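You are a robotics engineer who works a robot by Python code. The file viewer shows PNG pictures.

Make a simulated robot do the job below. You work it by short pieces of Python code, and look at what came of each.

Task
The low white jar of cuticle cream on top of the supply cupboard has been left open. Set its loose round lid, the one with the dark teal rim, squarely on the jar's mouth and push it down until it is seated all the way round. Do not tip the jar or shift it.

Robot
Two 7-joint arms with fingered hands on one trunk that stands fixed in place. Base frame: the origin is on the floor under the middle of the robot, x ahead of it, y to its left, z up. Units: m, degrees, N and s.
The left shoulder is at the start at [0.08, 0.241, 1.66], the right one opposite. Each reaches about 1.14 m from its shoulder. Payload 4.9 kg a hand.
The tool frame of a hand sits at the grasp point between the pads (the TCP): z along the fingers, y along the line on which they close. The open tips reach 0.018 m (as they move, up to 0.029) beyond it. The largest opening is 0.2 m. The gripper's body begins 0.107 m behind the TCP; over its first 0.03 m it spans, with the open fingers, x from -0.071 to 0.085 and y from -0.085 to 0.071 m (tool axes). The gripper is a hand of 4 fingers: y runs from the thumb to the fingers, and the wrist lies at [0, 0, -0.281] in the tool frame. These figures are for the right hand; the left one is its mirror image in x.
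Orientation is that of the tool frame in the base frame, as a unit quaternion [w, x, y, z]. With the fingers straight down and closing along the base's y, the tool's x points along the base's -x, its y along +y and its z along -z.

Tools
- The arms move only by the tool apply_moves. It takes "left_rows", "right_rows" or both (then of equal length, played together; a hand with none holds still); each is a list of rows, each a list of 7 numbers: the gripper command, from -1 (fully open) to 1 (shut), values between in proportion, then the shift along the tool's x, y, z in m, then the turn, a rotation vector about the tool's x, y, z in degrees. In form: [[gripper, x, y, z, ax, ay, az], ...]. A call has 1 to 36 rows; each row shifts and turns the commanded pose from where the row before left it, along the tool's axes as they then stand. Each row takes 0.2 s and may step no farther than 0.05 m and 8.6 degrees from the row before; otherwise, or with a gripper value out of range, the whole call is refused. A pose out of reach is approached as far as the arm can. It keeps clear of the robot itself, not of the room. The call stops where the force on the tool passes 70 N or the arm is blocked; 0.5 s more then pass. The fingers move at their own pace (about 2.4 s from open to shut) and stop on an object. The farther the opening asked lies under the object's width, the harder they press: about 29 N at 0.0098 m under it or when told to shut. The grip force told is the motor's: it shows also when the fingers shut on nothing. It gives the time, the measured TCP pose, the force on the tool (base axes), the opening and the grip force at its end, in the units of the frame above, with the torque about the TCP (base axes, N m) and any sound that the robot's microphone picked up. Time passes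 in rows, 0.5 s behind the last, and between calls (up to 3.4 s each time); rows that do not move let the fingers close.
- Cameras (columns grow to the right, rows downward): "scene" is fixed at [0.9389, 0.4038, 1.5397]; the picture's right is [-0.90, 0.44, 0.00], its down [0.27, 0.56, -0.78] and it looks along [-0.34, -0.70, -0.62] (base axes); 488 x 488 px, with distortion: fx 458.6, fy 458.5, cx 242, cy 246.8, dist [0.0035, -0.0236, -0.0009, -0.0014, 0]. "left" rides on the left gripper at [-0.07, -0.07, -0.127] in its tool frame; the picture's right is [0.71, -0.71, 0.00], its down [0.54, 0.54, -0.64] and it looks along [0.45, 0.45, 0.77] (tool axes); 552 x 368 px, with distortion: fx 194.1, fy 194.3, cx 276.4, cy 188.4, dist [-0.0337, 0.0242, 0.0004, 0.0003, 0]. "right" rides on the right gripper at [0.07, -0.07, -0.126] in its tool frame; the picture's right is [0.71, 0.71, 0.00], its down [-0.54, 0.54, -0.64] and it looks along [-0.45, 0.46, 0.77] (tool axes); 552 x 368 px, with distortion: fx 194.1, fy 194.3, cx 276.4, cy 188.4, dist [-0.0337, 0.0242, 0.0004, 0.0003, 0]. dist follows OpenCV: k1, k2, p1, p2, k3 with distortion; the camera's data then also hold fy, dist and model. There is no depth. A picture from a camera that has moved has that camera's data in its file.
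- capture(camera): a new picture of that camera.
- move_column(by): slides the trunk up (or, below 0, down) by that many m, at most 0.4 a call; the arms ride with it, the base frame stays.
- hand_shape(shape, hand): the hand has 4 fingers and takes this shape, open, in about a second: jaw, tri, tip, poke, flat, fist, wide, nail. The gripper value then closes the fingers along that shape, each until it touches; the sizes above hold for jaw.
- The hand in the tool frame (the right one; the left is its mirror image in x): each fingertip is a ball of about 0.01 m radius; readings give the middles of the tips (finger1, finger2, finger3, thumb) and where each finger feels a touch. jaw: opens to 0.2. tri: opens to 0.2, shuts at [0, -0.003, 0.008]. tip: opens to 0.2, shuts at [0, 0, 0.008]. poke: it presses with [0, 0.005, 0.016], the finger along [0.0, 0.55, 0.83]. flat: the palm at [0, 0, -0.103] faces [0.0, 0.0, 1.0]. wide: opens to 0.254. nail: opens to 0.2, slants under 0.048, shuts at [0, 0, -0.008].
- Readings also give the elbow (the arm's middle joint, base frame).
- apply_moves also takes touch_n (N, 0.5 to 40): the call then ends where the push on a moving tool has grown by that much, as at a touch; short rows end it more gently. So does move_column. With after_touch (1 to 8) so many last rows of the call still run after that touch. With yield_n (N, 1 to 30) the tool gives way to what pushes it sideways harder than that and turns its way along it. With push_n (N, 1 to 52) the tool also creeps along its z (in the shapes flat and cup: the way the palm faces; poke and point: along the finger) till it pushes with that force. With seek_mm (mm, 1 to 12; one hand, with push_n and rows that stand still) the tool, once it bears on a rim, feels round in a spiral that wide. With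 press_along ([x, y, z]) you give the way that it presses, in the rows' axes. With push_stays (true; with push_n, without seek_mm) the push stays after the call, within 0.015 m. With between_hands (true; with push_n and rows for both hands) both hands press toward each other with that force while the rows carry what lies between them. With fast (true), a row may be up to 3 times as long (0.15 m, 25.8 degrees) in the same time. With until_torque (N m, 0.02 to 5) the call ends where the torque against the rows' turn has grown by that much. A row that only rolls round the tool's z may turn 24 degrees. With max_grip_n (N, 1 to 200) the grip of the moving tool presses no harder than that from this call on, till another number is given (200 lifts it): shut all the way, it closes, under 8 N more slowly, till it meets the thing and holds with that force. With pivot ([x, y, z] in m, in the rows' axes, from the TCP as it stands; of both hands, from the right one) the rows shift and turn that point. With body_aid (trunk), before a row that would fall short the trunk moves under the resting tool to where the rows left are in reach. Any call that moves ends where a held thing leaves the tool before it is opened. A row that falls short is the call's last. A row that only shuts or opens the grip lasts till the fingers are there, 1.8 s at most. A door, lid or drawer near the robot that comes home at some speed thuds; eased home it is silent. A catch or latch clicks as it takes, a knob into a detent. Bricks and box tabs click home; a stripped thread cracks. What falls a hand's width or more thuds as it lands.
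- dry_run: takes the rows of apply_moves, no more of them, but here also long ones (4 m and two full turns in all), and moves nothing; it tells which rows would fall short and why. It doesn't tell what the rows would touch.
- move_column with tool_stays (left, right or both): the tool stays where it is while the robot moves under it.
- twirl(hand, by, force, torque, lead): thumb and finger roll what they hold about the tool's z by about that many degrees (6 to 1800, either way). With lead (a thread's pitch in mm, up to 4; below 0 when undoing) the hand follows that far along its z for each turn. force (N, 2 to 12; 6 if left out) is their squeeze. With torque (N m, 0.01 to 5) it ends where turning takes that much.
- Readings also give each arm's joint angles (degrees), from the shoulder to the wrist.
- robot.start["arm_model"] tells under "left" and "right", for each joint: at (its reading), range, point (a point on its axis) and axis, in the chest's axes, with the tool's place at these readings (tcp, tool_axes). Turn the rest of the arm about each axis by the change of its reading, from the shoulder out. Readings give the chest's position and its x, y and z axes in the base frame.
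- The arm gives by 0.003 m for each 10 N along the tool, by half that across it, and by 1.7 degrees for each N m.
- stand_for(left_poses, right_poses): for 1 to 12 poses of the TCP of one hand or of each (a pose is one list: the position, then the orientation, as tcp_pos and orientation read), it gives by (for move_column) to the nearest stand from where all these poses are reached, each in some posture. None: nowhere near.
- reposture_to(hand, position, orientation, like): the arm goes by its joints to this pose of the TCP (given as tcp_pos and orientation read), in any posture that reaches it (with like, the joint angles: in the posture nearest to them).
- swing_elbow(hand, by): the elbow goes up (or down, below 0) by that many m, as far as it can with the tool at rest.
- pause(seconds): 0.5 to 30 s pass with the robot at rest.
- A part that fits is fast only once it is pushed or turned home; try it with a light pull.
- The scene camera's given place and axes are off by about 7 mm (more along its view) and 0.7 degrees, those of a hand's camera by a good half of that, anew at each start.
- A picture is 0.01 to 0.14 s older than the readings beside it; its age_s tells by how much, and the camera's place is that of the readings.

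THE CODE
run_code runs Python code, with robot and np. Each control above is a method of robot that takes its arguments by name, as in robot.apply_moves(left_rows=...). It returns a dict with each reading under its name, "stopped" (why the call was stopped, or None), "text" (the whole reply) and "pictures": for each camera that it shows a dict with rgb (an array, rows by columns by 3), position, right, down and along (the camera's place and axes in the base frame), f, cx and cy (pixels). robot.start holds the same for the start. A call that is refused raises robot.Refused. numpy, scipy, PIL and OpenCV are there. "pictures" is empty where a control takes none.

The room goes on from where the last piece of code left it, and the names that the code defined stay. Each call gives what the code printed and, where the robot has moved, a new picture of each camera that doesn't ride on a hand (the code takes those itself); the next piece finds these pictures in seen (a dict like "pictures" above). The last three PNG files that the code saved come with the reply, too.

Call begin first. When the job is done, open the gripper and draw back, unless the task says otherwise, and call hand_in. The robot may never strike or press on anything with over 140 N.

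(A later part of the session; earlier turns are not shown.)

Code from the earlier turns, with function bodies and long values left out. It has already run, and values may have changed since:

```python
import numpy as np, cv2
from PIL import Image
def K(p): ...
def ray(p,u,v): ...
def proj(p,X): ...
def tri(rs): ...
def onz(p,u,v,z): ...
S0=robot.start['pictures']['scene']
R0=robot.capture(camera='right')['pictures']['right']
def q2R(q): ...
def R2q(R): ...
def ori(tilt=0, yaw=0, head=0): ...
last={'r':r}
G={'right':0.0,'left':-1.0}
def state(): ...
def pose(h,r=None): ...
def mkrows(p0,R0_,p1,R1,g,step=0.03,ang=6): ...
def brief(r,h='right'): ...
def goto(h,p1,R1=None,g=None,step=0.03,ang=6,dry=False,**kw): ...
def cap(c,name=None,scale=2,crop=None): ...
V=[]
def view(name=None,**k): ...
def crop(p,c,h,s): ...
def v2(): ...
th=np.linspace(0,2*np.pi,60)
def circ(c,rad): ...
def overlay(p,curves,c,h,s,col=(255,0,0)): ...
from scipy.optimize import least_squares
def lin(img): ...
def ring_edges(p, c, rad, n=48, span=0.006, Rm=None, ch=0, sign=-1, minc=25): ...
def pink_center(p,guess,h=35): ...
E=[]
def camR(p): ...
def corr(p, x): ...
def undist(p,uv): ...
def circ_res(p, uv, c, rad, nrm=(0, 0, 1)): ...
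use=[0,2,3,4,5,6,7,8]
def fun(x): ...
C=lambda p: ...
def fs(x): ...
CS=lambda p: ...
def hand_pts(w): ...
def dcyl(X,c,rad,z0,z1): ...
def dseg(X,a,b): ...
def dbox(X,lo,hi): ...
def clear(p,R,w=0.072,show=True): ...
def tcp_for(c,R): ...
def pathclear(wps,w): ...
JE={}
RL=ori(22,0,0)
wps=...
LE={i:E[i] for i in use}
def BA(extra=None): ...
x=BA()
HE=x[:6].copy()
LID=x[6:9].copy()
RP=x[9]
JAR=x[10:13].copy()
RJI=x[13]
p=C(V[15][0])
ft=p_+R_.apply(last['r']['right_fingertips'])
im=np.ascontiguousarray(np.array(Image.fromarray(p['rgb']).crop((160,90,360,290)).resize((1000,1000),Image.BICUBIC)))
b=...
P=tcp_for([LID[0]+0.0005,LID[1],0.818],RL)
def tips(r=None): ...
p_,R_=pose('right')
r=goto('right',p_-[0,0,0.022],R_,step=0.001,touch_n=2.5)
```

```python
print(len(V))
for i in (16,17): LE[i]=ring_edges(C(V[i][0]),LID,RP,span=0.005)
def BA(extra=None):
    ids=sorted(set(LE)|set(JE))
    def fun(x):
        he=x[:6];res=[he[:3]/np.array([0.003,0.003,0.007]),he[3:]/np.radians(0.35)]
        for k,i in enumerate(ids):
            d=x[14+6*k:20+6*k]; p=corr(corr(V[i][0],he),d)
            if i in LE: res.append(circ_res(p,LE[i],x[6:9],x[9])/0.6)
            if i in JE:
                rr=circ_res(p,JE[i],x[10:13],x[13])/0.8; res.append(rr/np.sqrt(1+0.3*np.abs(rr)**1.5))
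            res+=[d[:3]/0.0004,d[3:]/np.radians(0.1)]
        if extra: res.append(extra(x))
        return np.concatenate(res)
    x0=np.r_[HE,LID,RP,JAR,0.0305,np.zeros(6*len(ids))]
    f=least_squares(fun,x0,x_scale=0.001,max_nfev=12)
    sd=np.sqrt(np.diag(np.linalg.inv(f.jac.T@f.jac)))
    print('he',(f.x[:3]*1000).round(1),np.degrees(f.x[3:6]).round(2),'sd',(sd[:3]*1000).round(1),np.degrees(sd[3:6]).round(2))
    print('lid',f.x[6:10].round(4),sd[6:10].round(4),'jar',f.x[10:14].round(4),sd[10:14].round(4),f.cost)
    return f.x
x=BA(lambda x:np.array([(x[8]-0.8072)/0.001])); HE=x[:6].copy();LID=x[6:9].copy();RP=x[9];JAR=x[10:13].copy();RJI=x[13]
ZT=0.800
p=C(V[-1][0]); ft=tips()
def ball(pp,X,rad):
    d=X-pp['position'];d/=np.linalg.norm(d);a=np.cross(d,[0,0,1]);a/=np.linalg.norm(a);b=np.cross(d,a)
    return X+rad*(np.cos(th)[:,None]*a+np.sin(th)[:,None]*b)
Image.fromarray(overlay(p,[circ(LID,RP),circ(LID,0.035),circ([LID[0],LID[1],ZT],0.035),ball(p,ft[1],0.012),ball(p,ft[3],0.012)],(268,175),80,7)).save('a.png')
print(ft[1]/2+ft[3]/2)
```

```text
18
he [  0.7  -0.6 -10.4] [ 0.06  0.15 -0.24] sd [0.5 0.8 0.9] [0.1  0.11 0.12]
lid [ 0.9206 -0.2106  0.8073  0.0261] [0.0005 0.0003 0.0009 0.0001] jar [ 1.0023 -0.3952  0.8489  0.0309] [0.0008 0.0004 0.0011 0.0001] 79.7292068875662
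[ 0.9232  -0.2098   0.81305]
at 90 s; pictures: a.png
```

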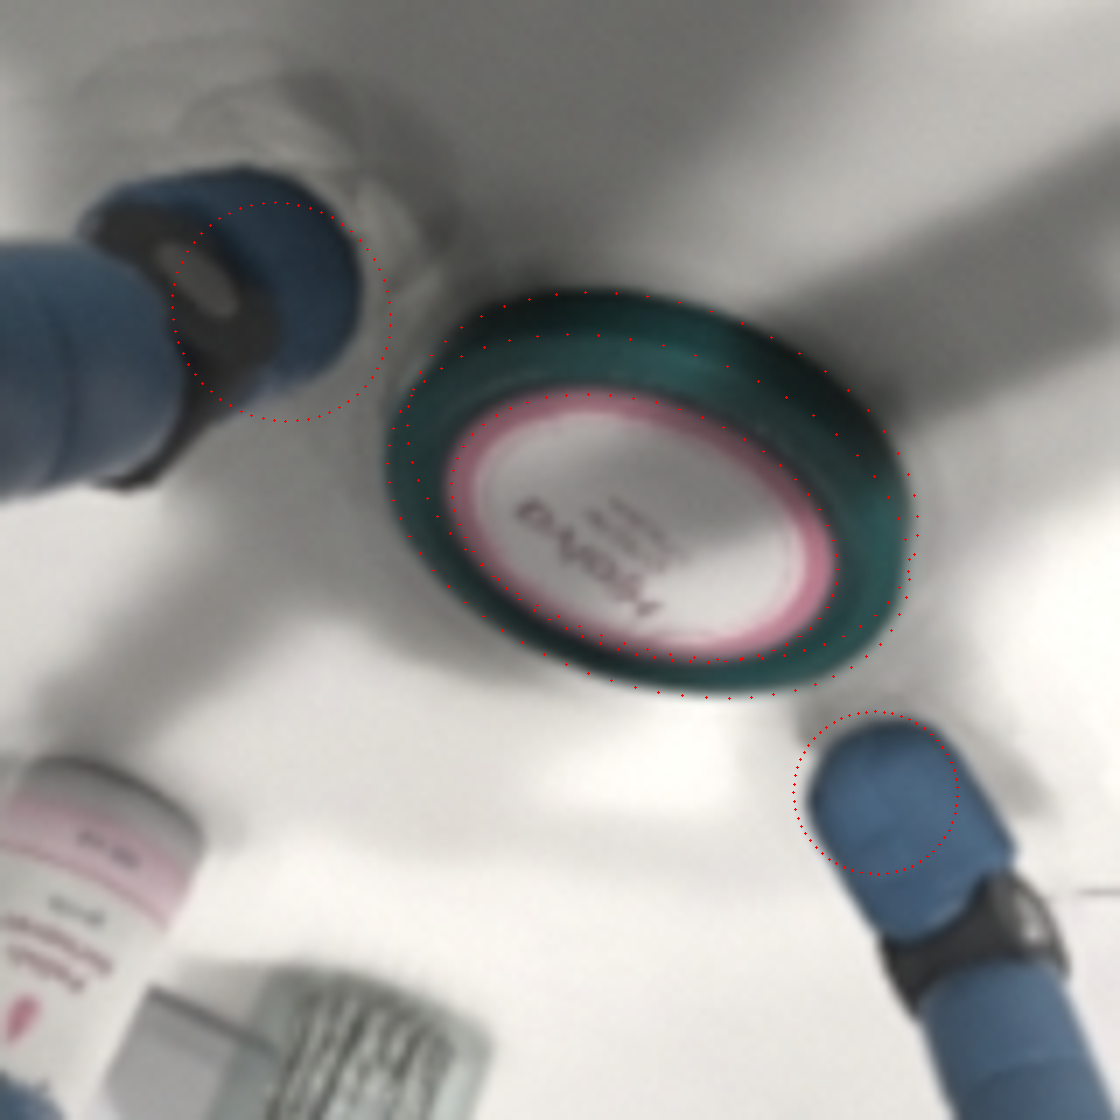

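```python
p_,R_=pose('right')
r=goto('right',p_+[-0.002,-0.0005,0.0015],R_,step=0.002)
print(tips())
p_,R_=pose('right')
dn=[float(a) for a in R_.inv().apply([0,0,-1])]
r=robot.apply_moves(right_rows=[[0.1,0,0,0,0,0,0]]*8,push_n=3,press_along=dn); last['r']=r; brief(r); print(tips())
r=robot.apply_moves(right_rows=[[1,0,0,0,0,0,0]]*8,push_n=3,press_along=dn,max_grip_n=7); last['r']=r; brief(r); print(tips()); G['right']=1.0
print(r['right_fingertips'])
view('b.png');
```

```text
stopped None | pos [0.9182, -0.2106, 0.8212] q [0.191, -0.002, 0.981, -0.002] F [-0.7, -0.3, -0.1] T [0.02, -0.02, -0.02] w 0.0895 gf 0.0 J [13.1, 52.9, -26.9, 75.9, 18.3, -101.5, -74.5] elbow [0.4531, -0.3084, 0.8919] chest [0.005, -0.0008, 1.1322]
[[ 0.7817 -0.2123  0.7781]
 [ 0.9215 -0.1556  0.8134]
 [ 1.0493 -0.21    0.8882]
 [ 0.922  -0.2643  0.8142]]
stopped None | pos [0.9184, -0.2092, 0.8198] q [0.191, -0.001, 0.982, 0.001] F [0.7, -0.1, 3.2] T [0.1, -0.01, -0.06] w 0.0895 gf 0.0 J [13.1, 52.8, -26.8, 75.9, 18.4, -101.3, -74.5] elbow [0.4542, -0.3082, 0.891] chest [0.0052, -0.0007, 1.1336]
    right_mean force: [-0.14, 0.14, 2.39]
    right_touch: [-, [0.0056, 0.0548, 0.0201], -, [0.005, -0.0591, 0.0196]]
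[[ 0.7819 -0.2106  0.7767]
 [ 0.921  -0.1556  0.8123]
 [ 1.0495 -0.2091  0.8867]
 [ 0.9208 -0.264   0.8122]]
stopped None | pos [0.918, -0.2104, 0.8193] q [0.191, -0.002, 0.982, -0.001] F [-3.4, 0.6, 3.2] T [-0.02, 0.06, 0.02] w 0.0679 gf 7.4 J [13.1, 52.8, -27.0, 75.8, 18.3, -101.5, -74.5] elbow [0.4542, -0.3082, 0.891] chest [0.0049, -0.0007, 1.1336]
    right_mean force: [-0.59, -0.24, 3.07]
    right_touch: [[0.1119, -0.0006, -0.0222], [0.0023, 0.0368, 0.0098], -, [0.0029, -0.0353, 0.0114]]
[[ 0.7944 -0.2111  0.7721]
 [ 0.921  -0.167   0.8126]
 [ 1.0351 -0.2099  0.8658]
 [ 0.9215 -0.2511  0.8121]]
[[0.1323, -0.0001, -0.0026], [-0.0004, 0.0434, 0.0073], [-0.126, 0.0, 0.0008], [-0.0004, -0.0407, 0.008]]
at 95 s; pictures: scene, b.png
```

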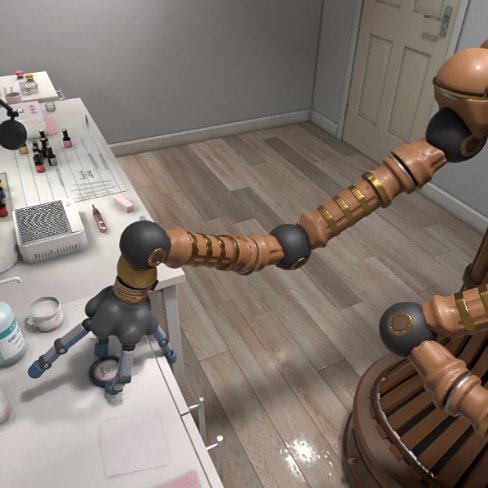

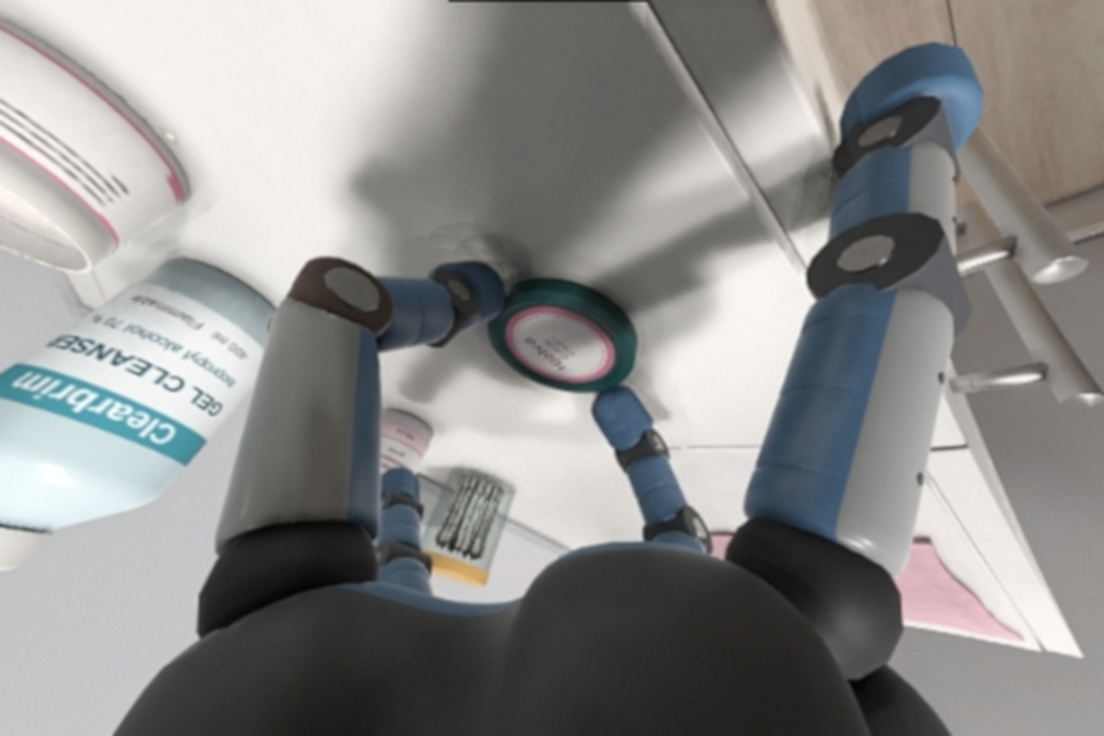

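```python
r=robot.apply_moves(right_rows=[[0.42,0,0,0,0,0,0]]*6,max_grip_n=7); last['r']=r; brief(r); print(tips()); G['right']=0.42
print(r['right_fingertips'])
view('b.png');
```

```text
stopped None | pos [0.9139, -0.2101, 0.8203] q [0.19, -0.002, 0.982, -0.002] F [-4.9, -0.8, 2.8] T [0.01, 0.07, 0.04] w 0.0673 gf 7.3 J [13.1, 52.7, -27.0, 76.1, 18.3, -101.7, -74.5] elbow [0.4539, -0.3092, 0.89] chest [0.0048, -0.0008, 1.1336]
    right_mean force: [-4.79, -0.47, 2.05]
    right_touch: [[0.1111, 0.0009, -0.0215], [0.0023, 0.0366, 0.0112], -, [0.0026, -0.0355, 0.0108]]
[[ 0.7931 -0.2111  0.773 ]
 [ 0.9174 -0.1663  0.8136]
 [ 1.0235 -0.2103  0.8573]
 [ 0.9174 -0.2508  0.8132]]
[[0.1297, -0.0004, -0.0012], [-0.0009, 0.0438, 0.0074], [-0.1155, -0.0007, 0.0066], [-0.0004, -0.0407, 0.008]]
at 97 s; pictures: scene, b.png
```

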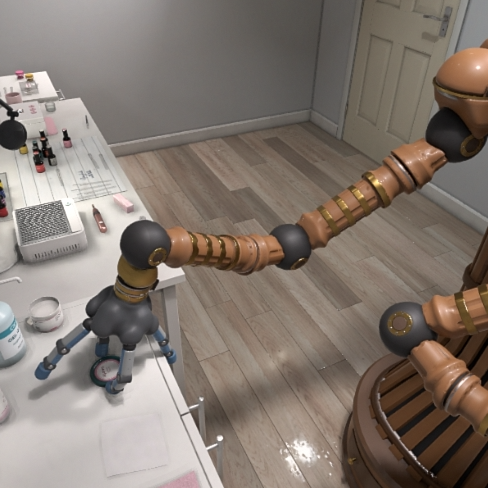

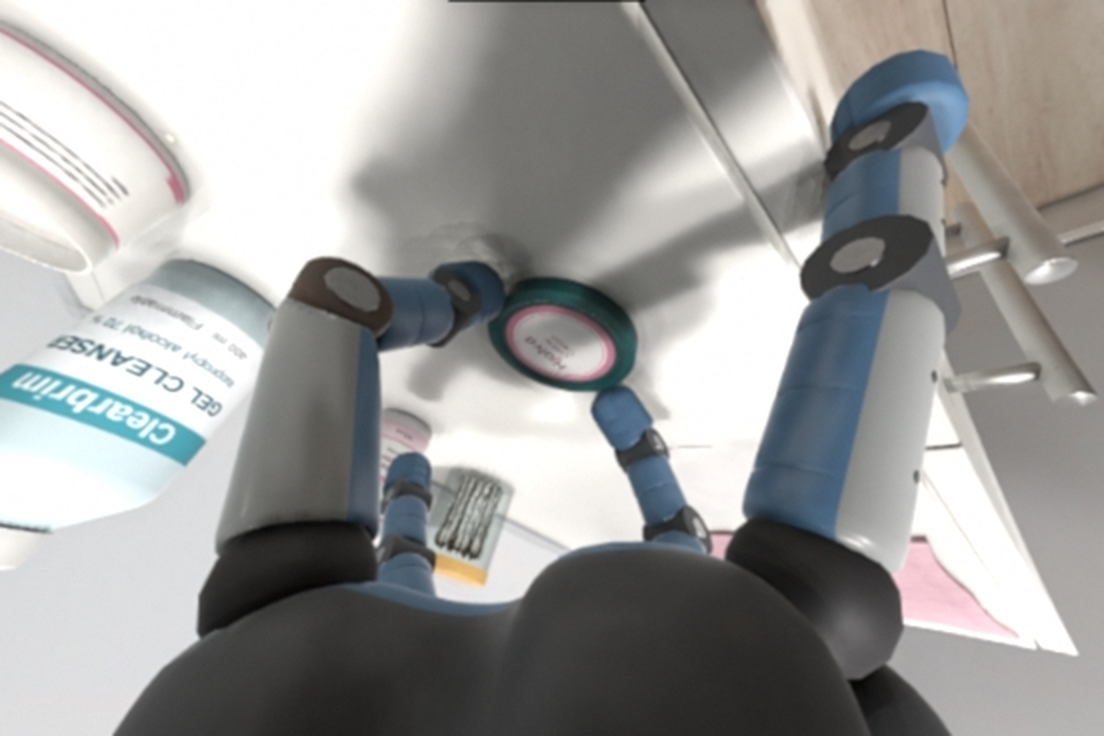

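```python
p_,R_=pose('right')
r=goto('right',p_+[-0.025,0,0.005],R_,step=0.005); print(r['right_fingertips'])
r=robot.pause(seconds=2); last['r']=r; brief(r); print(r['right_fingertips']); print(tips())
view('b.png');
```

```text
stopped None | pos [0.8923, -0.2099, 0.8243] q [0.193, -0.003, 0.981, -0.001] F [-0.9, 0.6, 3.2] T [-0.01, -0.01, 0.02] w 0.0596 gf 6.8 J [14.2, 50.3, -27.3, 82.0, 17.9, -104.7, -73.8] elbow [0.4423, -0.3146, 0.8765] chest [0.005, -0.0007, 1.1336]
    right_touch: [-, [0.0048, 0.0344, 0.0169], -, [0.005, -0.0365, 0.0153]]
[[0.1239, 0.0001, 0.0015], [0.0002, 0.0377, 0.0067], [-0.1248, 0.0006, 0.0023], [-0.0006, -0.0348, 0.0066]]
stopped None | pos [0.8922, -0.21, 0.824] q [0.193, -0.003, 0.981, -0.001] F [-0.1, 0.5, 3.7] T [-0.04, -0.04, -0.02] w 0.0606 gf 6.8 J [14.2, 50.3, -27.3, 82.0, 17.9, -104.7, -73.8] elbow [0.4375, -0.3127, 0.8736] chest [0.0051, -0.0007, 1.1336]
    right_mean force: [0.65, 0.16, 3.68]
    right_touch: [-, [0.0051, 0.0347, 0.0166], -, [0.0052, -0.0359, 0.0155]]
[[0.1157, 0.0005, 0.0058], [-0.0005, 0.0371, 0.0062], [-0.1162, 0.0, 0.0055], [-0.0006, -0.0348, 0.0066]]
[[ 0.7873 -0.2102  0.7748]
 [ 0.8948 -0.1729  0.8183]
 [ 1.0018 -0.2093  0.8629]
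 [ 0.8954 -0.2448  0.8182]]
at 101 s; pictures: scene, b.png
```

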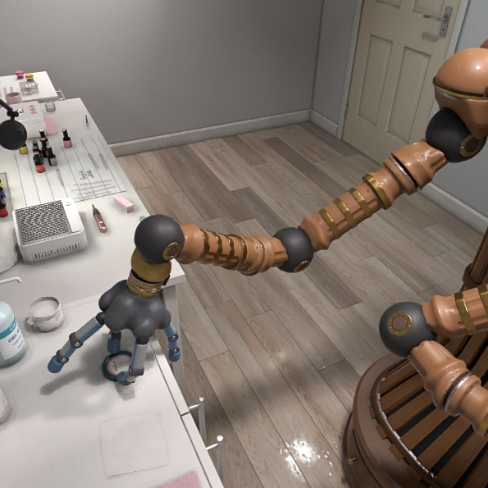

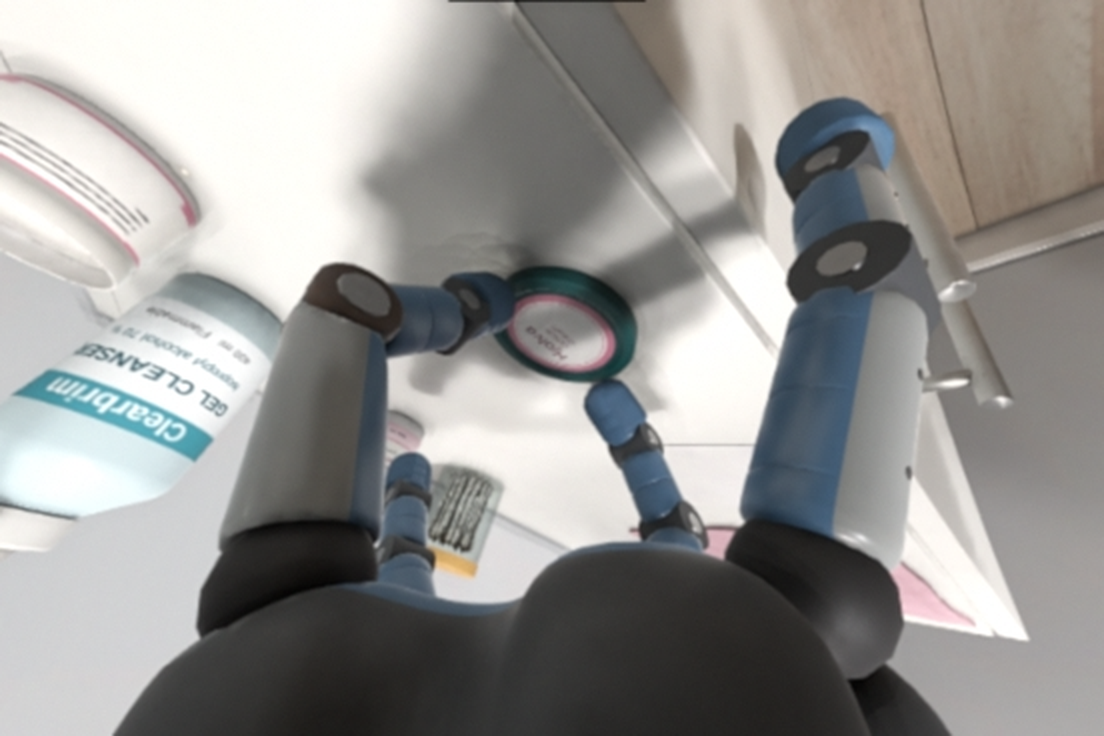

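```python
r=robot.apply_moves(right_rows=[[0.12,0,0,0,0,0,0]]*3); last['r']=r; G['right']=0.12; brief(r); print(r['right_fingertips'])
p=C(v2())
def find_lid(p,guess,z=None):
    c,rad,n=pink_center(p,np.array(guess),45)
    e=ring_edges(p,c,RP,span=0.005); e=e[np.isfinite(e).all(1)]
    f=least_squares(lambda x:circ_res(p,e,np.array([x[0],x[1],guess[2]]),RP),c[:2],x_scale=0.001,loss='soft_l1',f_scale=0.5)
    return np.array([f.x[0],f.x[1],guess[2]]),e,np.std(f.fun)
L1,e,s=find_lid(p,[0.895,-0.21,LID[2]]); print(L1,len(e),s,tips())
Image.fromarray(overlay(p,[circ(L1,RP),circ(L1,0.035)],(268,175),80,7)).save('a.png')
S=cap('scene','b.png',10,(85,335,165,405))
```

```text
stopped None | pos [0.8911, -0.211, 0.8258] q [0.193, -0.002, 0.981, -0.006] F [-0.1, -1.1, 5.8] T [-0.29, 0.0, -0.03] w 0.0892 gf 0.0 J [14.2, 50.4, -27.5, 82.0, 17.7, -104.9, -73.8] elbow [0.4414, -0.3116, 0.8773] chest [0.0048, -0.0007, 1.1336]
    right_mean force: [-0.09, 0.41, 4.31]
    right_touch: [-, -, -, [0.0031, -0.056, 0.0171]]
[[0.1463, 0.0004, -0.0127], [0.0004, 0.0547, 0.0081], [-0.1461, -0.0002, -0.014], [-0.0001, -0.057, 0.0081]]
[ 0.89644833 -0.23078274  0.80725376] 48 0.8104695879933931 [[ 0.7511 -0.2114  0.7819]
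 [ 0.8939 -0.1564  0.8173]
 [ 1.0212 -0.2101  0.8939]
 [ 0.894  -0.2638  0.8189]]
at 103 s; pictures: scene, a.png, b.png
```

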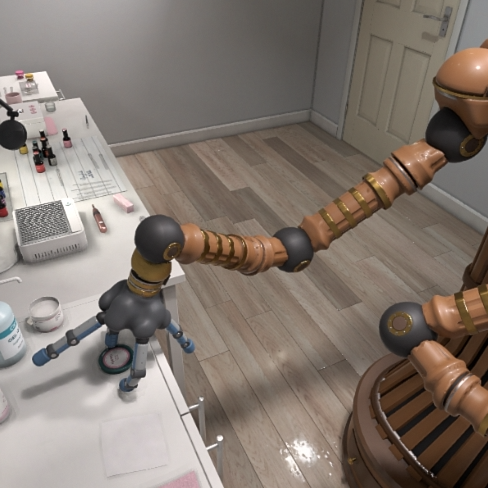

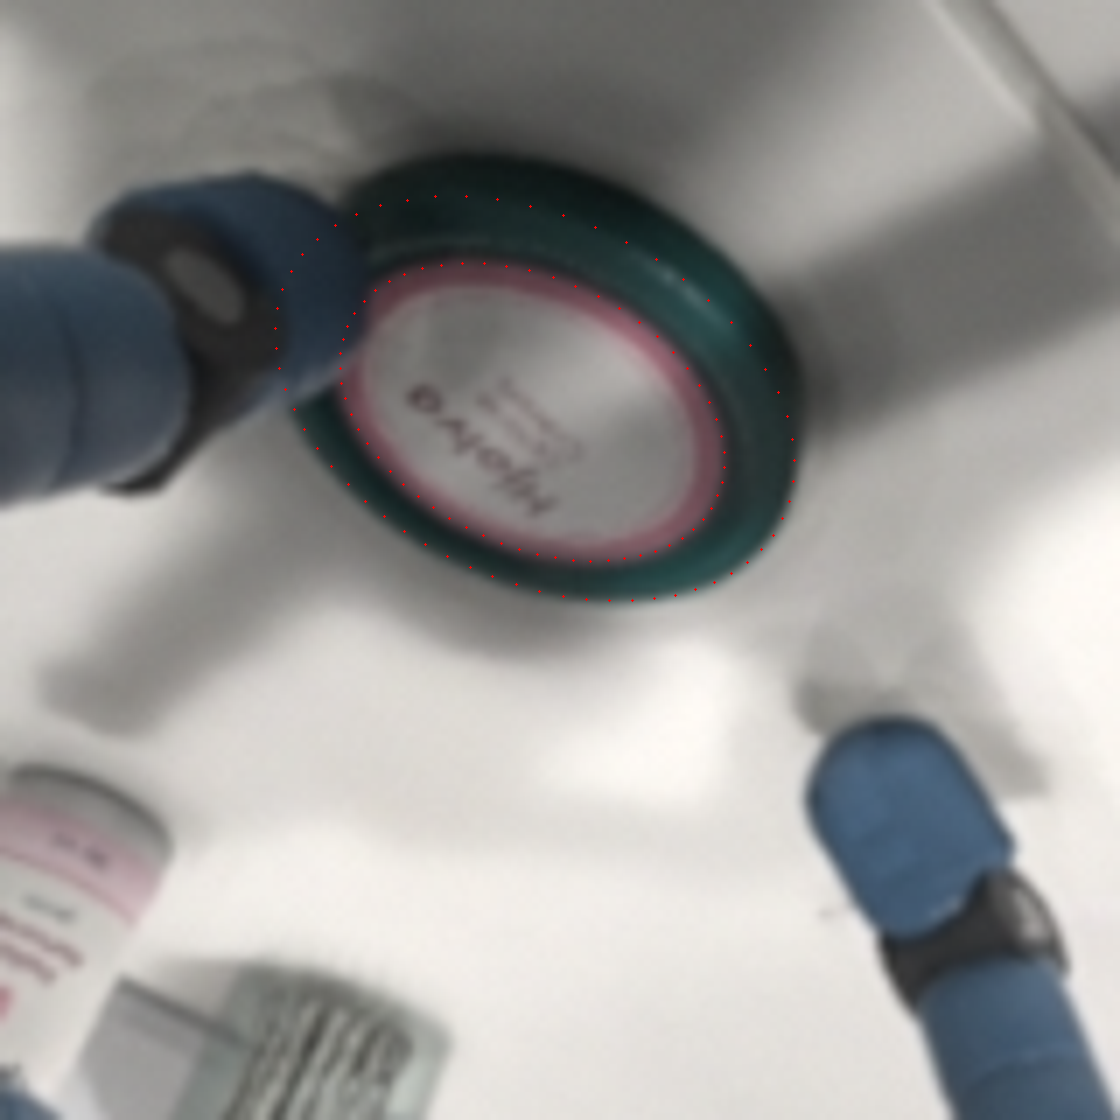

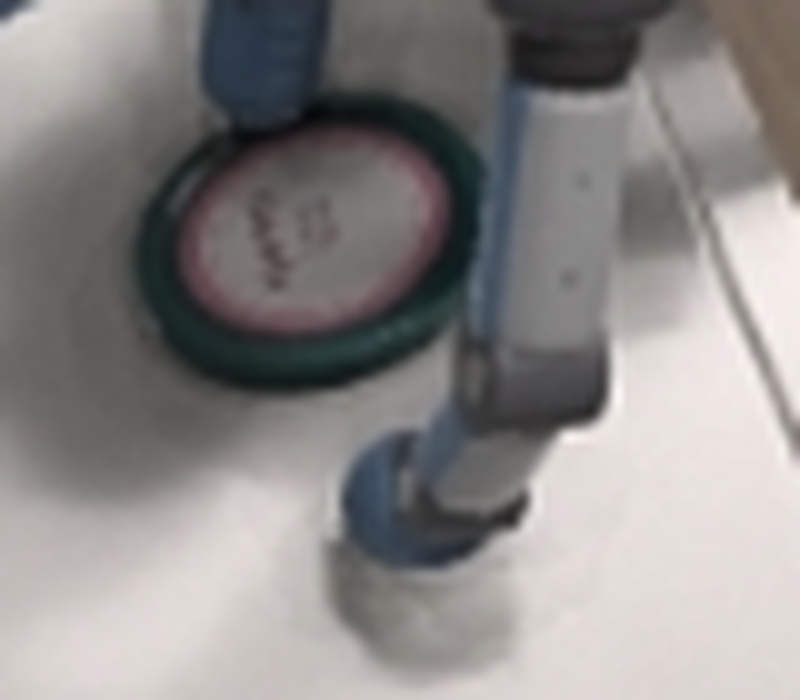

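```python
p_,R_=pose('right')
r=goto('right',p_+[0,0,0.015],R_,step=0.005)
RL=ori(19,0,0)
r=goto('right',tcp_for([L1[0],L1[1],0.826],RL),RL,step=0.01,g=0.13)
p=C(v2()); L1,e,s=find_lid(p,L1); print(L1,len(e),s)
t=tips(); mid=(t[1]+t[3])/2; print(mid)
p_,R_=pose('right')
r=goto('right',p_+[L1[0]-mid[0],L1[1]-mid[1],0.8155-mid[2]],RL,step=0.003)
t=tips(); print(t,(t[1]+t[3])/2)
p_,R_=pose('right')
dn=[float(a) for a in R_.inv().apply([0,0,-1])]
r=robot.apply_moves(right_rows=[[0.13,0,0,0,0,0,0]]*10,push_n=4,press_along=dn); last['r']=r; brief(r); t=tips(); print(t,(t[1]+t[3])/2)
p=C(view('b.png')); print(find_lid(p,L1)[0])
```

```text
stopped None | pos [0.8923, -0.2095, 0.838] q [0.191, -0.002, 0.982, -0.001] F [-0.2, -0.2, 0.3] T [-0.03, -0.05, 0.03] w 0.0881 gf 0.0 J [14.0, 51.4, -26.9, 82.1, 18.4, -106.0, -73.6] elbow [0.4457, -0.3147, 0.8826] chest [0.0054, -0.0008, 1.1336]
stopped None | pos [0.8946, -0.2308, 0.833] q [0.165, 0.002, 0.986, 0.001] F [0.0, 0.6, 1.0] T [0.01, 0.0, -0.02] w 0.0866 gf 0.1 J [14.8, 52.9, -26.1, 78.5, 19.8, -107.1, -75.1] elbow [0.4522, -0.3175, 0.8943] chest [0.0056, -0.001, 1.1335]
[ 0.89576792 -0.23120173  0.80725376] 48 0.08005752182130223
[ 0.89785 -0.23095  0.82555]
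stopped None | pos [0.89, -0.2321, 0.8223] q [0.165, 0.002, 0.986, 0.001] F [-0.9, 0.3, 0.3] T [-0.03, 0.0, 0.0] w 0.0866 gf 0.0 J [15.1, 51.8, -26.3, 79.2, 19.5, -106.6, -75.1] elbow [0.4458, -0.3217, 0.8888] chest [0.0055, -0.0009, 1.1335]
[[ 0.7475 -0.2311  0.7867]
 [ 0.8932 -0.1793  0.8143]
 [ 1.0236 -0.2329  0.8831]
 [ 0.8935 -0.286   0.8154]] [ 0.89335 -0.23265  0.81485]
stopped None | pos [0.8917, -0.2311, 0.8203] q [0.166, 0.002, 0.986, 0.002] F [-0.3, -0.1, 3.6] T [0.13, 0.02, -0.02] w 0.0872 gf 0.1 J [15.1, 51.5, -26.4, 79.1, 19.4, -106.2, -75.2] elbow [0.4463, -0.3212, 0.8834] chest [0.005, -0.0008, 1.1336]
    right_mean force: [-0.07, -0.1, 3.07]
    right_touch: [-, [0.0053, 0.0522, 0.0191], -, [0.0061, -0.0572, 0.0197]]
[[ 0.7493 -0.2301  0.7844]
 [ 0.8949 -0.1783  0.8124]
 [ 1.0252 -0.232   0.8814]
 [ 0.8952 -0.285   0.8133]] [ 0.89505 -0.23165  0.81285]
[ 0.89696044 -0.2296878   0.80725376]
at 110 s; pictures: scene, b.png
```

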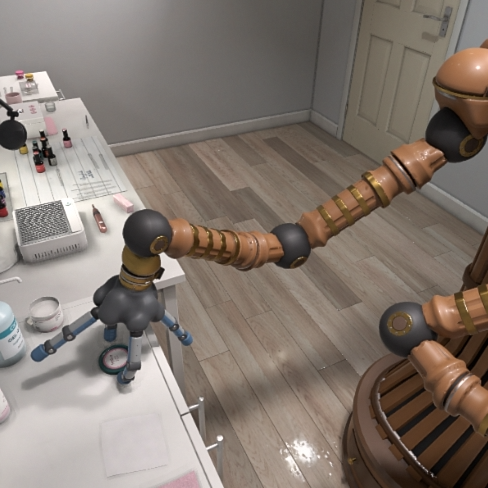

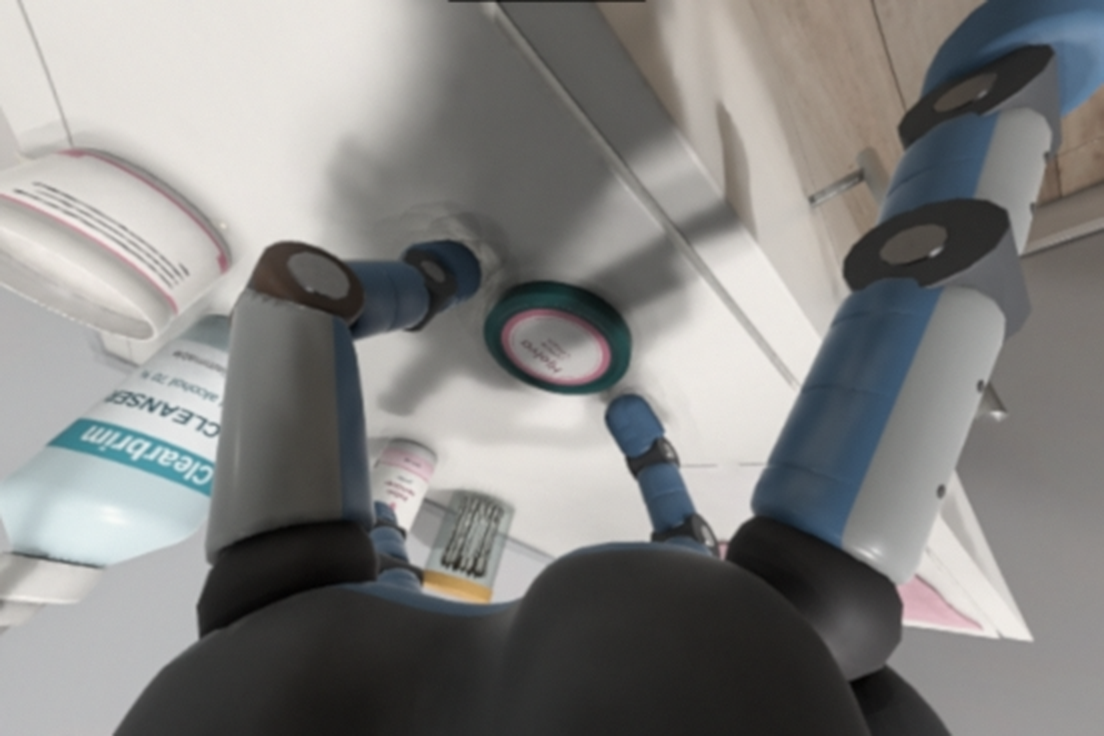

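```python
r=robot.apply_moves(right_rows=[[1,0,0,0,0,0,0]]*4,push_n=5,press_along=dn,max_grip_n=5); last['r']=r; brief(r); G['right']=1.0
print(r['right_fingertips'],tips())
if r['right_gripper_width']<0.074:
    p_,R_=pose('right')
    r=goto('right',p_+[0,0,0.013],R_,step=0.007); print(r['right_fingertips'])
    r=robot.pause(seconds=2); last['r']=r; brief(r); print(r['right_fingertips'])
view('b.png');
```

```text
stopped None | pos [0.8919, -0.2314, 0.8202] q [0.167, 0.003, 0.986, 0.0] F [-0.1, 0.3, 5.3] T [-0.07, -0.02, 0.03] w 0.0683 gf 4.9 J [15.1, 51.5, -26.4, 79.1, 19.3, -106.1, -75.2] elbow [0.4463, -0.3212, 0.8834] chest [0.0048, -0.0007, 1.1336]
    right_mean force: [-0.18, -0.41, 4.86]
    right_touch: [-, [0.0008, 0.0375, 0.014], -, [0.0039, -0.0415, 0.0142]]
[[0.1444, -0.0003, -0.0121], [-0.0015, 0.0429, 0.0078], [-0.1449, -0.0005, -0.0133], [0.0004, -0.044, 0.0075]] [[ 0.7516 -0.2308  0.7841]
 [ 0.8961 -0.1885  0.8134]
 [ 1.0243 -0.2327  0.8805]
 [ 0.8937 -0.2754  0.8129]]
stopped stopped in row 2 (right hand): the held thing left the tool; the commanded pose is now the measured one | pos [0.892, -0.2323, 0.8307] q [0.166, 0.002, 0.986, 0.002] F [0.1, 0.0, 1.2] T [0.0, 0.02, 0.01] w 0.0509 gf 0.0 J [15.0, 52.4, -26.2, 79.1, 19.6, -107.0, -75.1] elbow [0.447, -0.3214, 0.8872] chest [0.0055, -0.0009, 1.1335]
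[[0.1444, -0.0004, -0.0129], [-0.0006, 0.0349, 0.0079], [-0.1455, 0.0001, -0.0122], [0.0005, -0.0361, 0.0077]]
stopped None | pos [0.892, -0.2324, 0.8305] q [0.166, 0.002, 0.986, 0.002] F [-0.4, -0.2, -0.9] T [-0.03, 0.03, -0.01] w 0.0197 gf 0.0 J [15.0, 52.4, -26.2, 79.1, 19.6, -107.0, -75.1] elbow [0.447, -0.3214, 0.8872] chest [0.0055, -0.0009, 1.1335]
    right_mean force: [-0.15, 0.13, 0.55]
[[0.1388, 0.0004, -0.0081], [-0.0001, 0.004, 0.0064], [-0.1392, 0.0002, -0.008], [0.0003, -0.0274, 0.0065]]
at 115 s; pictures: scene, b.png
```

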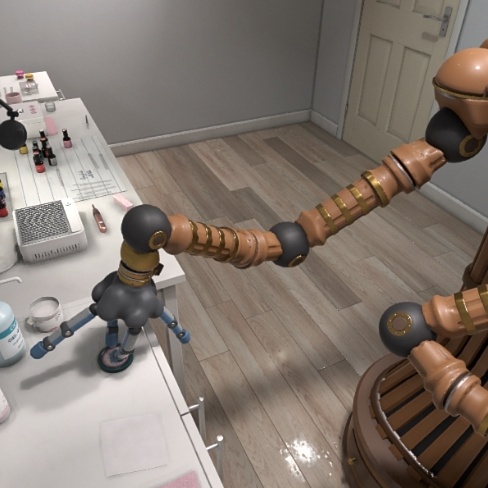

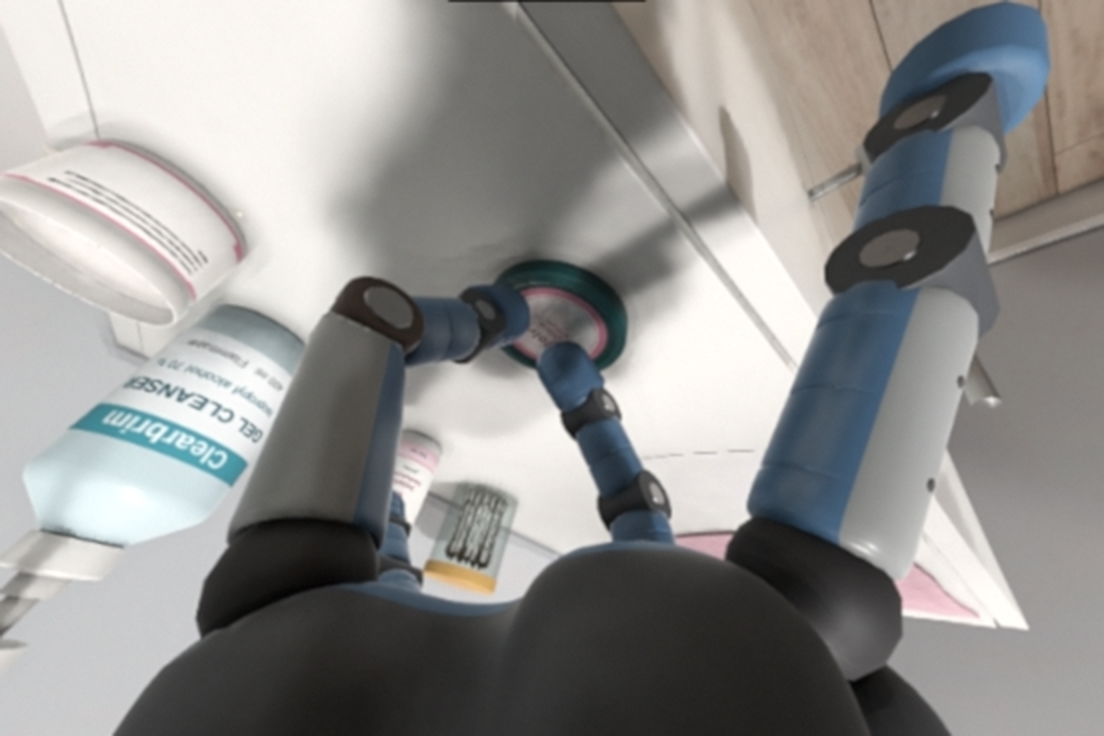

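```python
p_,R_=pose('right')
r=goto('right',p_+[0,0,0.02],R_,step=0.01)
r=goto('right',[0.85,-0.30,0.875],ori(22,0,0),g=0.28,max_grip_n=200)
shots=[];shots2=[]
for sh,g in (('tip',0.28),('nail',0.28),('jaw',0.28),('wide',0.43),('flat',0.0)):
    r=robot.hand_shape(shape=sh,hand='right')
    if sh=='flat': print('flat open',r['right_fingertips'],r['right_gripper_width'])
    r=robot.apply_moves(right_rows=[[g,0,0,0,0,0,0]]*2); last['r']=r
    print(sh,r['right_fingertips'],r['right_gripper_width'])
    s=cap('scene'); c=proj(CS(s),r['right_tcp_pos'])[0]
    shots.append(crop(s,c-[0,10],45,4)[0]); shots2.append(crop(cap('right'),(260,190),90,2)[0])
Image.fromarray(np.vstack([np.hstack(shots),np.hstack(shots2)])).save('a.png')
r=robot.hand_shape(shape='tip',hand='right'); last['r']=r; G['right']=-0.5
```

```text
stopped None | pos [0.8937, -0.2326, 0.8507] q [0.166, 0.002, 0.986, 0.002] F [0.1, -0.4, 0.0] T [0.01, 0.04, 0.02] w 0.0001 gf 5.0 J [14.8, 53.9, -25.8, 79.2, 20.1, -108.6, -74.9] elbow [0.4582, -0.3203, 0.8963] chest [0.0055, -0.0009, 1.1335]
stopped None | pos [0.8487, -0.3019, 0.8754] q [0.193, 0.001, 0.981, -0.002] F [1.3, 0.8, -0.6] T [0.01, 0.0, 0.03] w 0.0713 gf 0.1 J [22.0, 49.8, -25.0, 91.4, 20.8, -113.2, -78.8] elbow [0.4302, -0.3615, 0.8736] chest [0.0053, -0.0016, 1.1325]
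tip [[0.1462, -0.0001, -0.0129], [0.0, 0.0451, 0.0077], [-0.1432, 0.0, -0.0097], [-0.0003, -0.0463, 0.0076]] 0.073
nail [[0.1462, -0.0001, -0.0129], [0.0006, 0.0445, 0.0078], [-0.1458, 0.0006, -0.0122], [0.0008, -0.0455, 0.0077]] 0.0715
jaw [[0.0413, -0.0001, 0.0077], [-0.0002, 0.0408, 0.0072], [-0.0418, -0.0001, 0.0062], [0.0003, -0.044, 0.0068]] 0.0712
wide [[0.0452, 0.0001, 0.008], [-0.0002, 0.0451, 0.0081], [-0.0449, 0.0004, 0.0086], [0.0007, -0.0459, 0.0079]] 0.0724
flat open [[0.0338, 0.0045, 0.0183], [-0.0009, 0.0339, 0.0183], [-0.0334, 0.0045, 0.0183], [-0.0002, 0.0251, -0.008]] 0.1954
flat [[0.0315, 0.0054, 0.019], [-0.0011, 0.036, 0.0199], [-0.0314, 0.0044, 0.0193], [-0.0006, 0.0262, -0.0101]] 0.1954
at 140 s; pictures: scene, a.png
```

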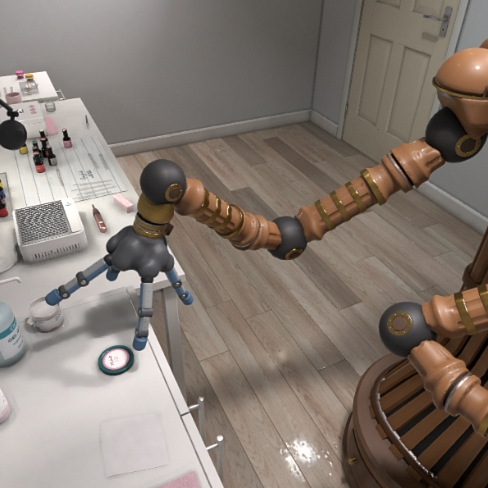

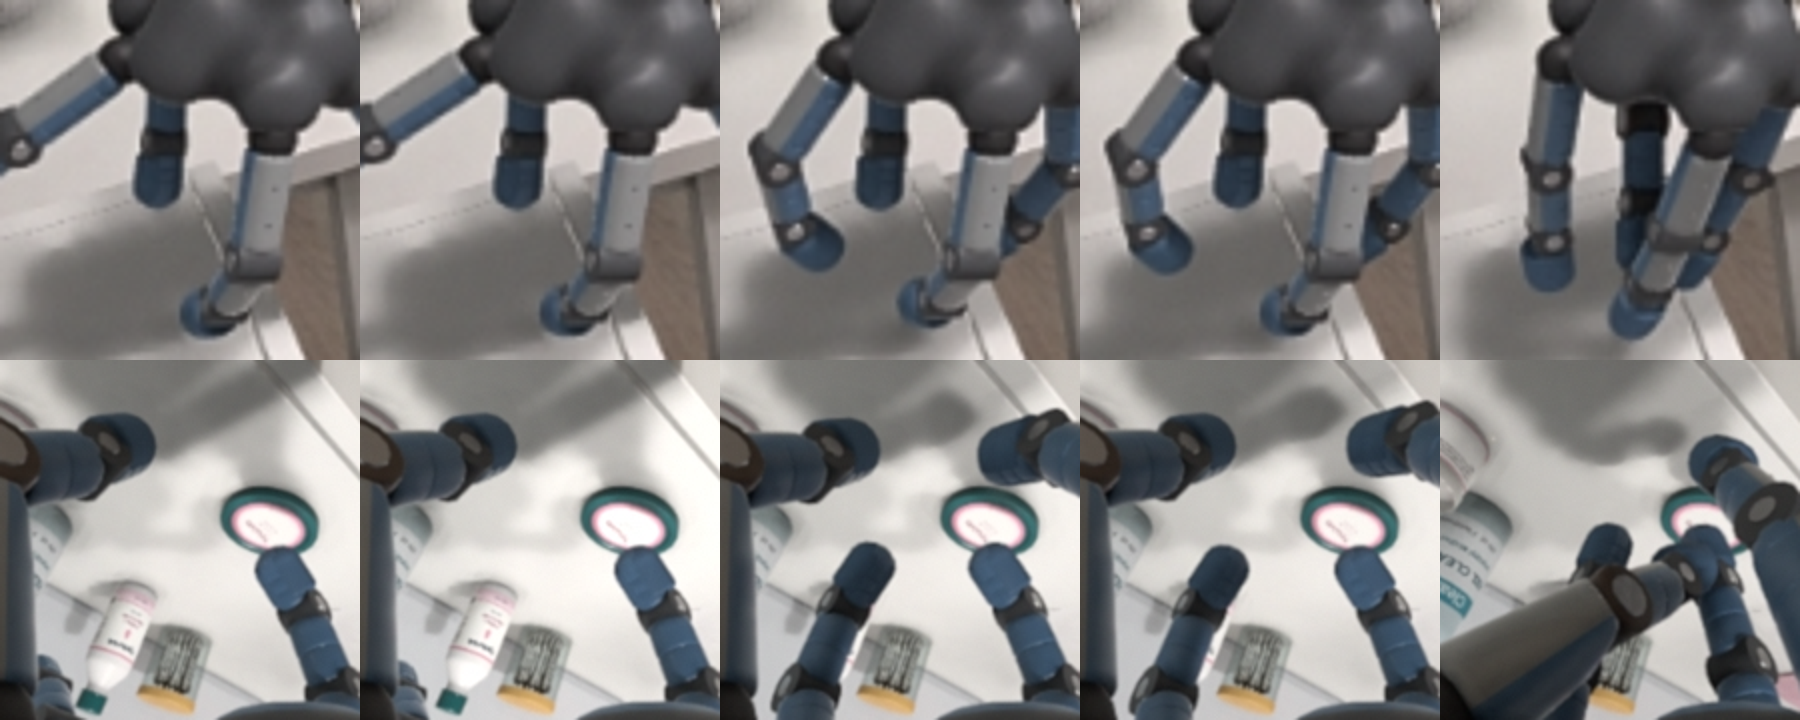

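```python
def topdown(p,x0,x1,y0,y1,z,res=0.00025):
    xs=np.arange(x1,x0,-res); ys=np.arange(y1,y0,-res)   # up = +x, left = +y
    X,Y=np.meshgrid(xs,ys,indexing='ij'); P=np.stack([X.ravel(),Y.ravel(),np.full(X.size,z)],1)
    c=(P-p['position'])@camR(p); n=c[:,:2]/c[:,2:]; k1,k2,p1,p2,k3=p['dist']; r2=(n**2).sum(1)
    f=1+k1*r2+k2*r2**2; u=n[:,0]*f+2*p1*n[:,0]*n[:,1]+p2*(r2+2*n[:,0]**2); v=n[:,1]*f+p1*(r2+2*n[:,1]**2)+2*p2*n[:,0]*n[:,1]
    u=(u*p['f']+p['cx']).reshape(X.shape).astype(np.float32); v=(v*p['fy']+p['cy']).reshape(X.shape).astype(np.float32)
    im=cv2.remap(p['rgb'],u,v,cv2.INTER_CUBIC)
    for x in np.arange(np.ceil(x0*100),x1*100):
        for y in np.arange(np.ceil(y0*100),y1*100):
            big=(round(x)%5==0 and round(y)%5==0)
            cv2.circle(im,(int(round((y1-y/100)/res)),int(round((x1-x/100)/res))),3 if big else 1,(255,0,0),-1)
    return im
r=goto('right',[0.85,-0.39,0.865],ori(22,0,0),g=-0.5)
pc1=C(v2())
ims=[topdown(p,0.78,0.90,-0.48,-0.36,0.80) for p in (pc1,C(V[2][0]),C(V[8][0]))]
Image.fromarray(np.hstack(ims)).save('a.png')
Image.fromarray(pc1['rgb']).resize((1104,736),Image.LANCZOS).save('b.png')
SE=least_squares(fs,np.zeros(6),x_scale=0.001).x
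print('nail table corner',tri([ray(CS(S0),184.5,274.5),ray(C(R0),220.5,94),ray(C(V[8][0]),(952-828)/1.5,(699-552)/1.5)]))
```

```text
stopped None | pos [0.8482, -0.3879, 0.8627] q [0.188, 0.001, 0.982, 0.004] F [0.1, -0.2, -0.4] T [0.04, 0.0, -0.02] w 0.1585 gf 0.0 J [28.0, 50.0, -23.3, 88.1, 22.9, -111.0, -86.0] elbow [0.4103, -0.3994, 0.875] chest [0.0053, -0.0019, 1.1325]
nail table corner (array([ 0.65854476, -0.48712967,  0.7344955 ]), [np.float64(0.00035251093244881564), np.float64(0.004232335197081026), np.float64(0.004499694190421144)])
at 142 s; pictures: scene, a.png, b.png
```

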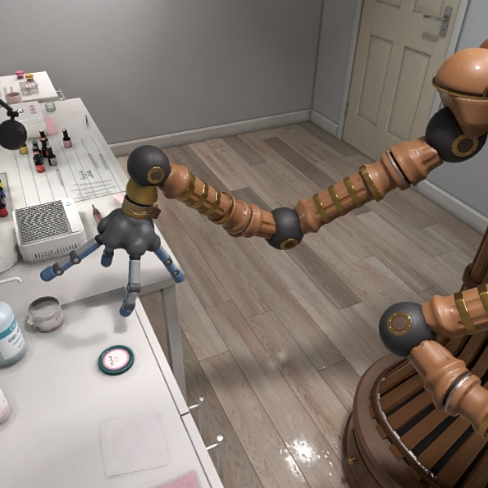

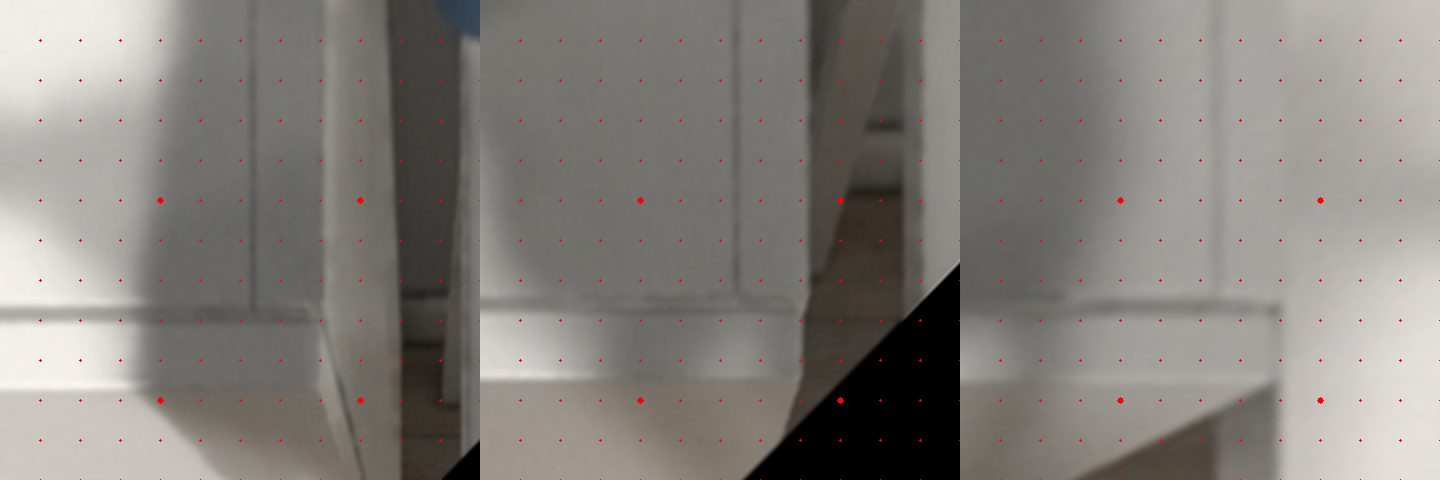

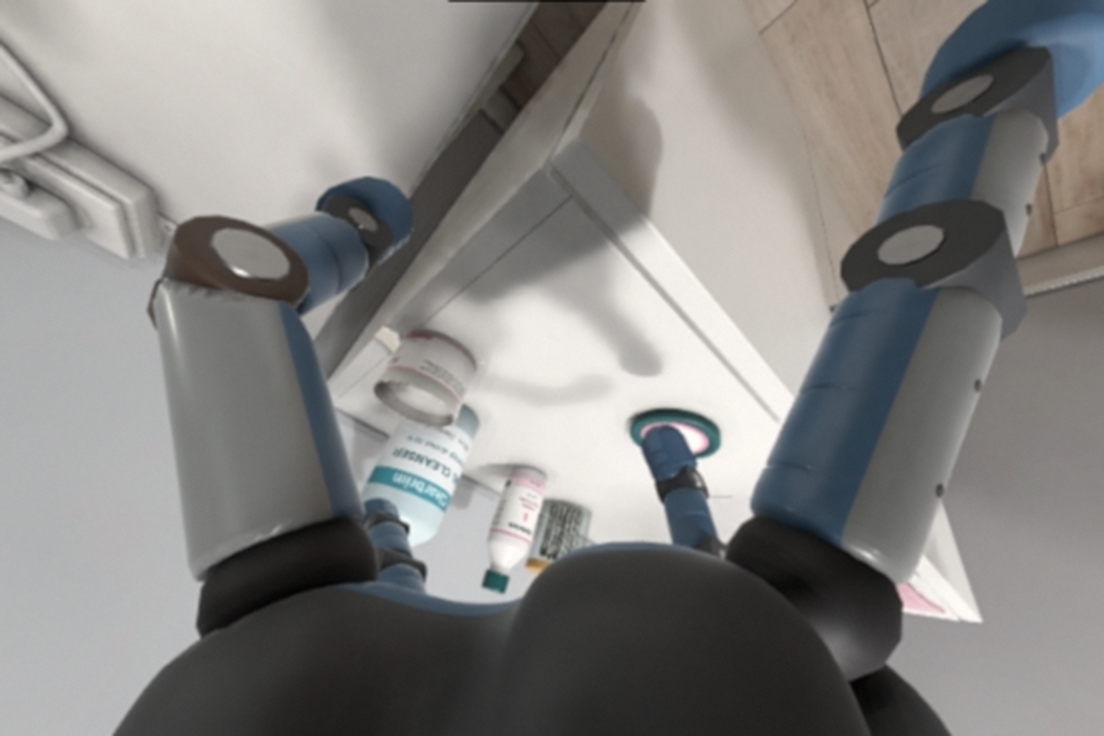

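```python
r=robot.move_column(by=0.05,tool_stays='right'); last['r']=r; brief(r)
RC=ori(17,0,45)
d=goto('right',tcp_for([0.827,-0.418,0.805],RC),RC,dry=True)
RL=ori(19,0,0)
r=goto('right',tcp_for([0.885,-0.235,0.85],RL),RL,g=0.12,step=0.02)
p=C(v2()); L1,e,s=find_lid(p,L1); print(L1,len(e),s)
def mid():
    t=tips(); return (t[1]+t[3])/2
def servo(target,R_,tol=0.0008,n=3,step=0.004,**kw):
    for i in range(n):
        p_,_=pose('right'); e=np.array(target)-(p_+R_.apply([0,0,0.008]))
        if i>0 and np.abs(e).max()<tol: break
        r=goto('right',p_+e,R_,step=step,**kw)
        if r['stopped']: break
    print('mid',mid())
servo([L1[0],L1[1],0.818],RL,n=2,step=0.008)
view('b.png');
```

```text
stopped None | pos [0.848, -0.3889, 0.8639] q [0.188, 0.001, 0.982, 0.003] F [0.3, -0.8, 0.4] T [0.01, 0.0, -0.05] w 0.1499 gf 0.1 J [28.8, 46.0, -24.6, 87.8, 21.4, -106.9, -86.9] elbow [0.3922, -0.3923, 0.8987] chest [0.0049, -0.0009, 1.1823]
every row is in reach
right fingertips at the last pose, as now bent (base frame): [[0.725, -0.521, 0.782], [0.767, -0.358, 0.805], [0.92, -0.324, 0.865], [0.888, -0.477, 0.806]]
stopped None | pos [0.8829, -0.2354, 0.8577] q [0.165, -0.001, 0.986, -0.002] F [-0.3, -0.3, -0.5] T [0.05, 0.01, -0.03] w 0.0895 gf 0.1 J [16.0, 49.9, -27.1, 81.1, 19.0, -106.5, -75.6] elbow [0.4369, -0.3232, 0.9224] chest [0.0054, 0.0, 1.1819]
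[ 0.89665528 -0.22830159  0.80725376] 48 0.11213343390621346
stopped None | pos [0.8935, -0.2263, 0.8256] q [0.165, -0.001, 0.986, 0.002] F [-0.1, 0.2, 0.2] T [-0.05, 0.0, 0.0] w 0.0895 gf 0.0 J [15.2, 48.9, -27.4, 77.7, 18.5, -102.2, -75.6] elbow [0.4319, -0.3203, 0.9121] chest [0.0055, 0.0001, 1.1819]
stopped None | pos [0.8942, -0.2291, 0.8252] q [0.165, 0.0, 0.986, 0.001] F [0.4, 0.0, -0.4] T [0.01, 0.04, 0.01] w 0.0895 gf 0.1 J [15.3, 48.9, -27.4, 77.5, 18.5, -102.1, -75.8] elbow [0.4317, -0.3166, 0.9172] chest [0.0055, 0.0001, 1.1819]
mid [ 0.89675 -0.22975  0.8183 ]
at 149 s; pictures: scene, b.png
```

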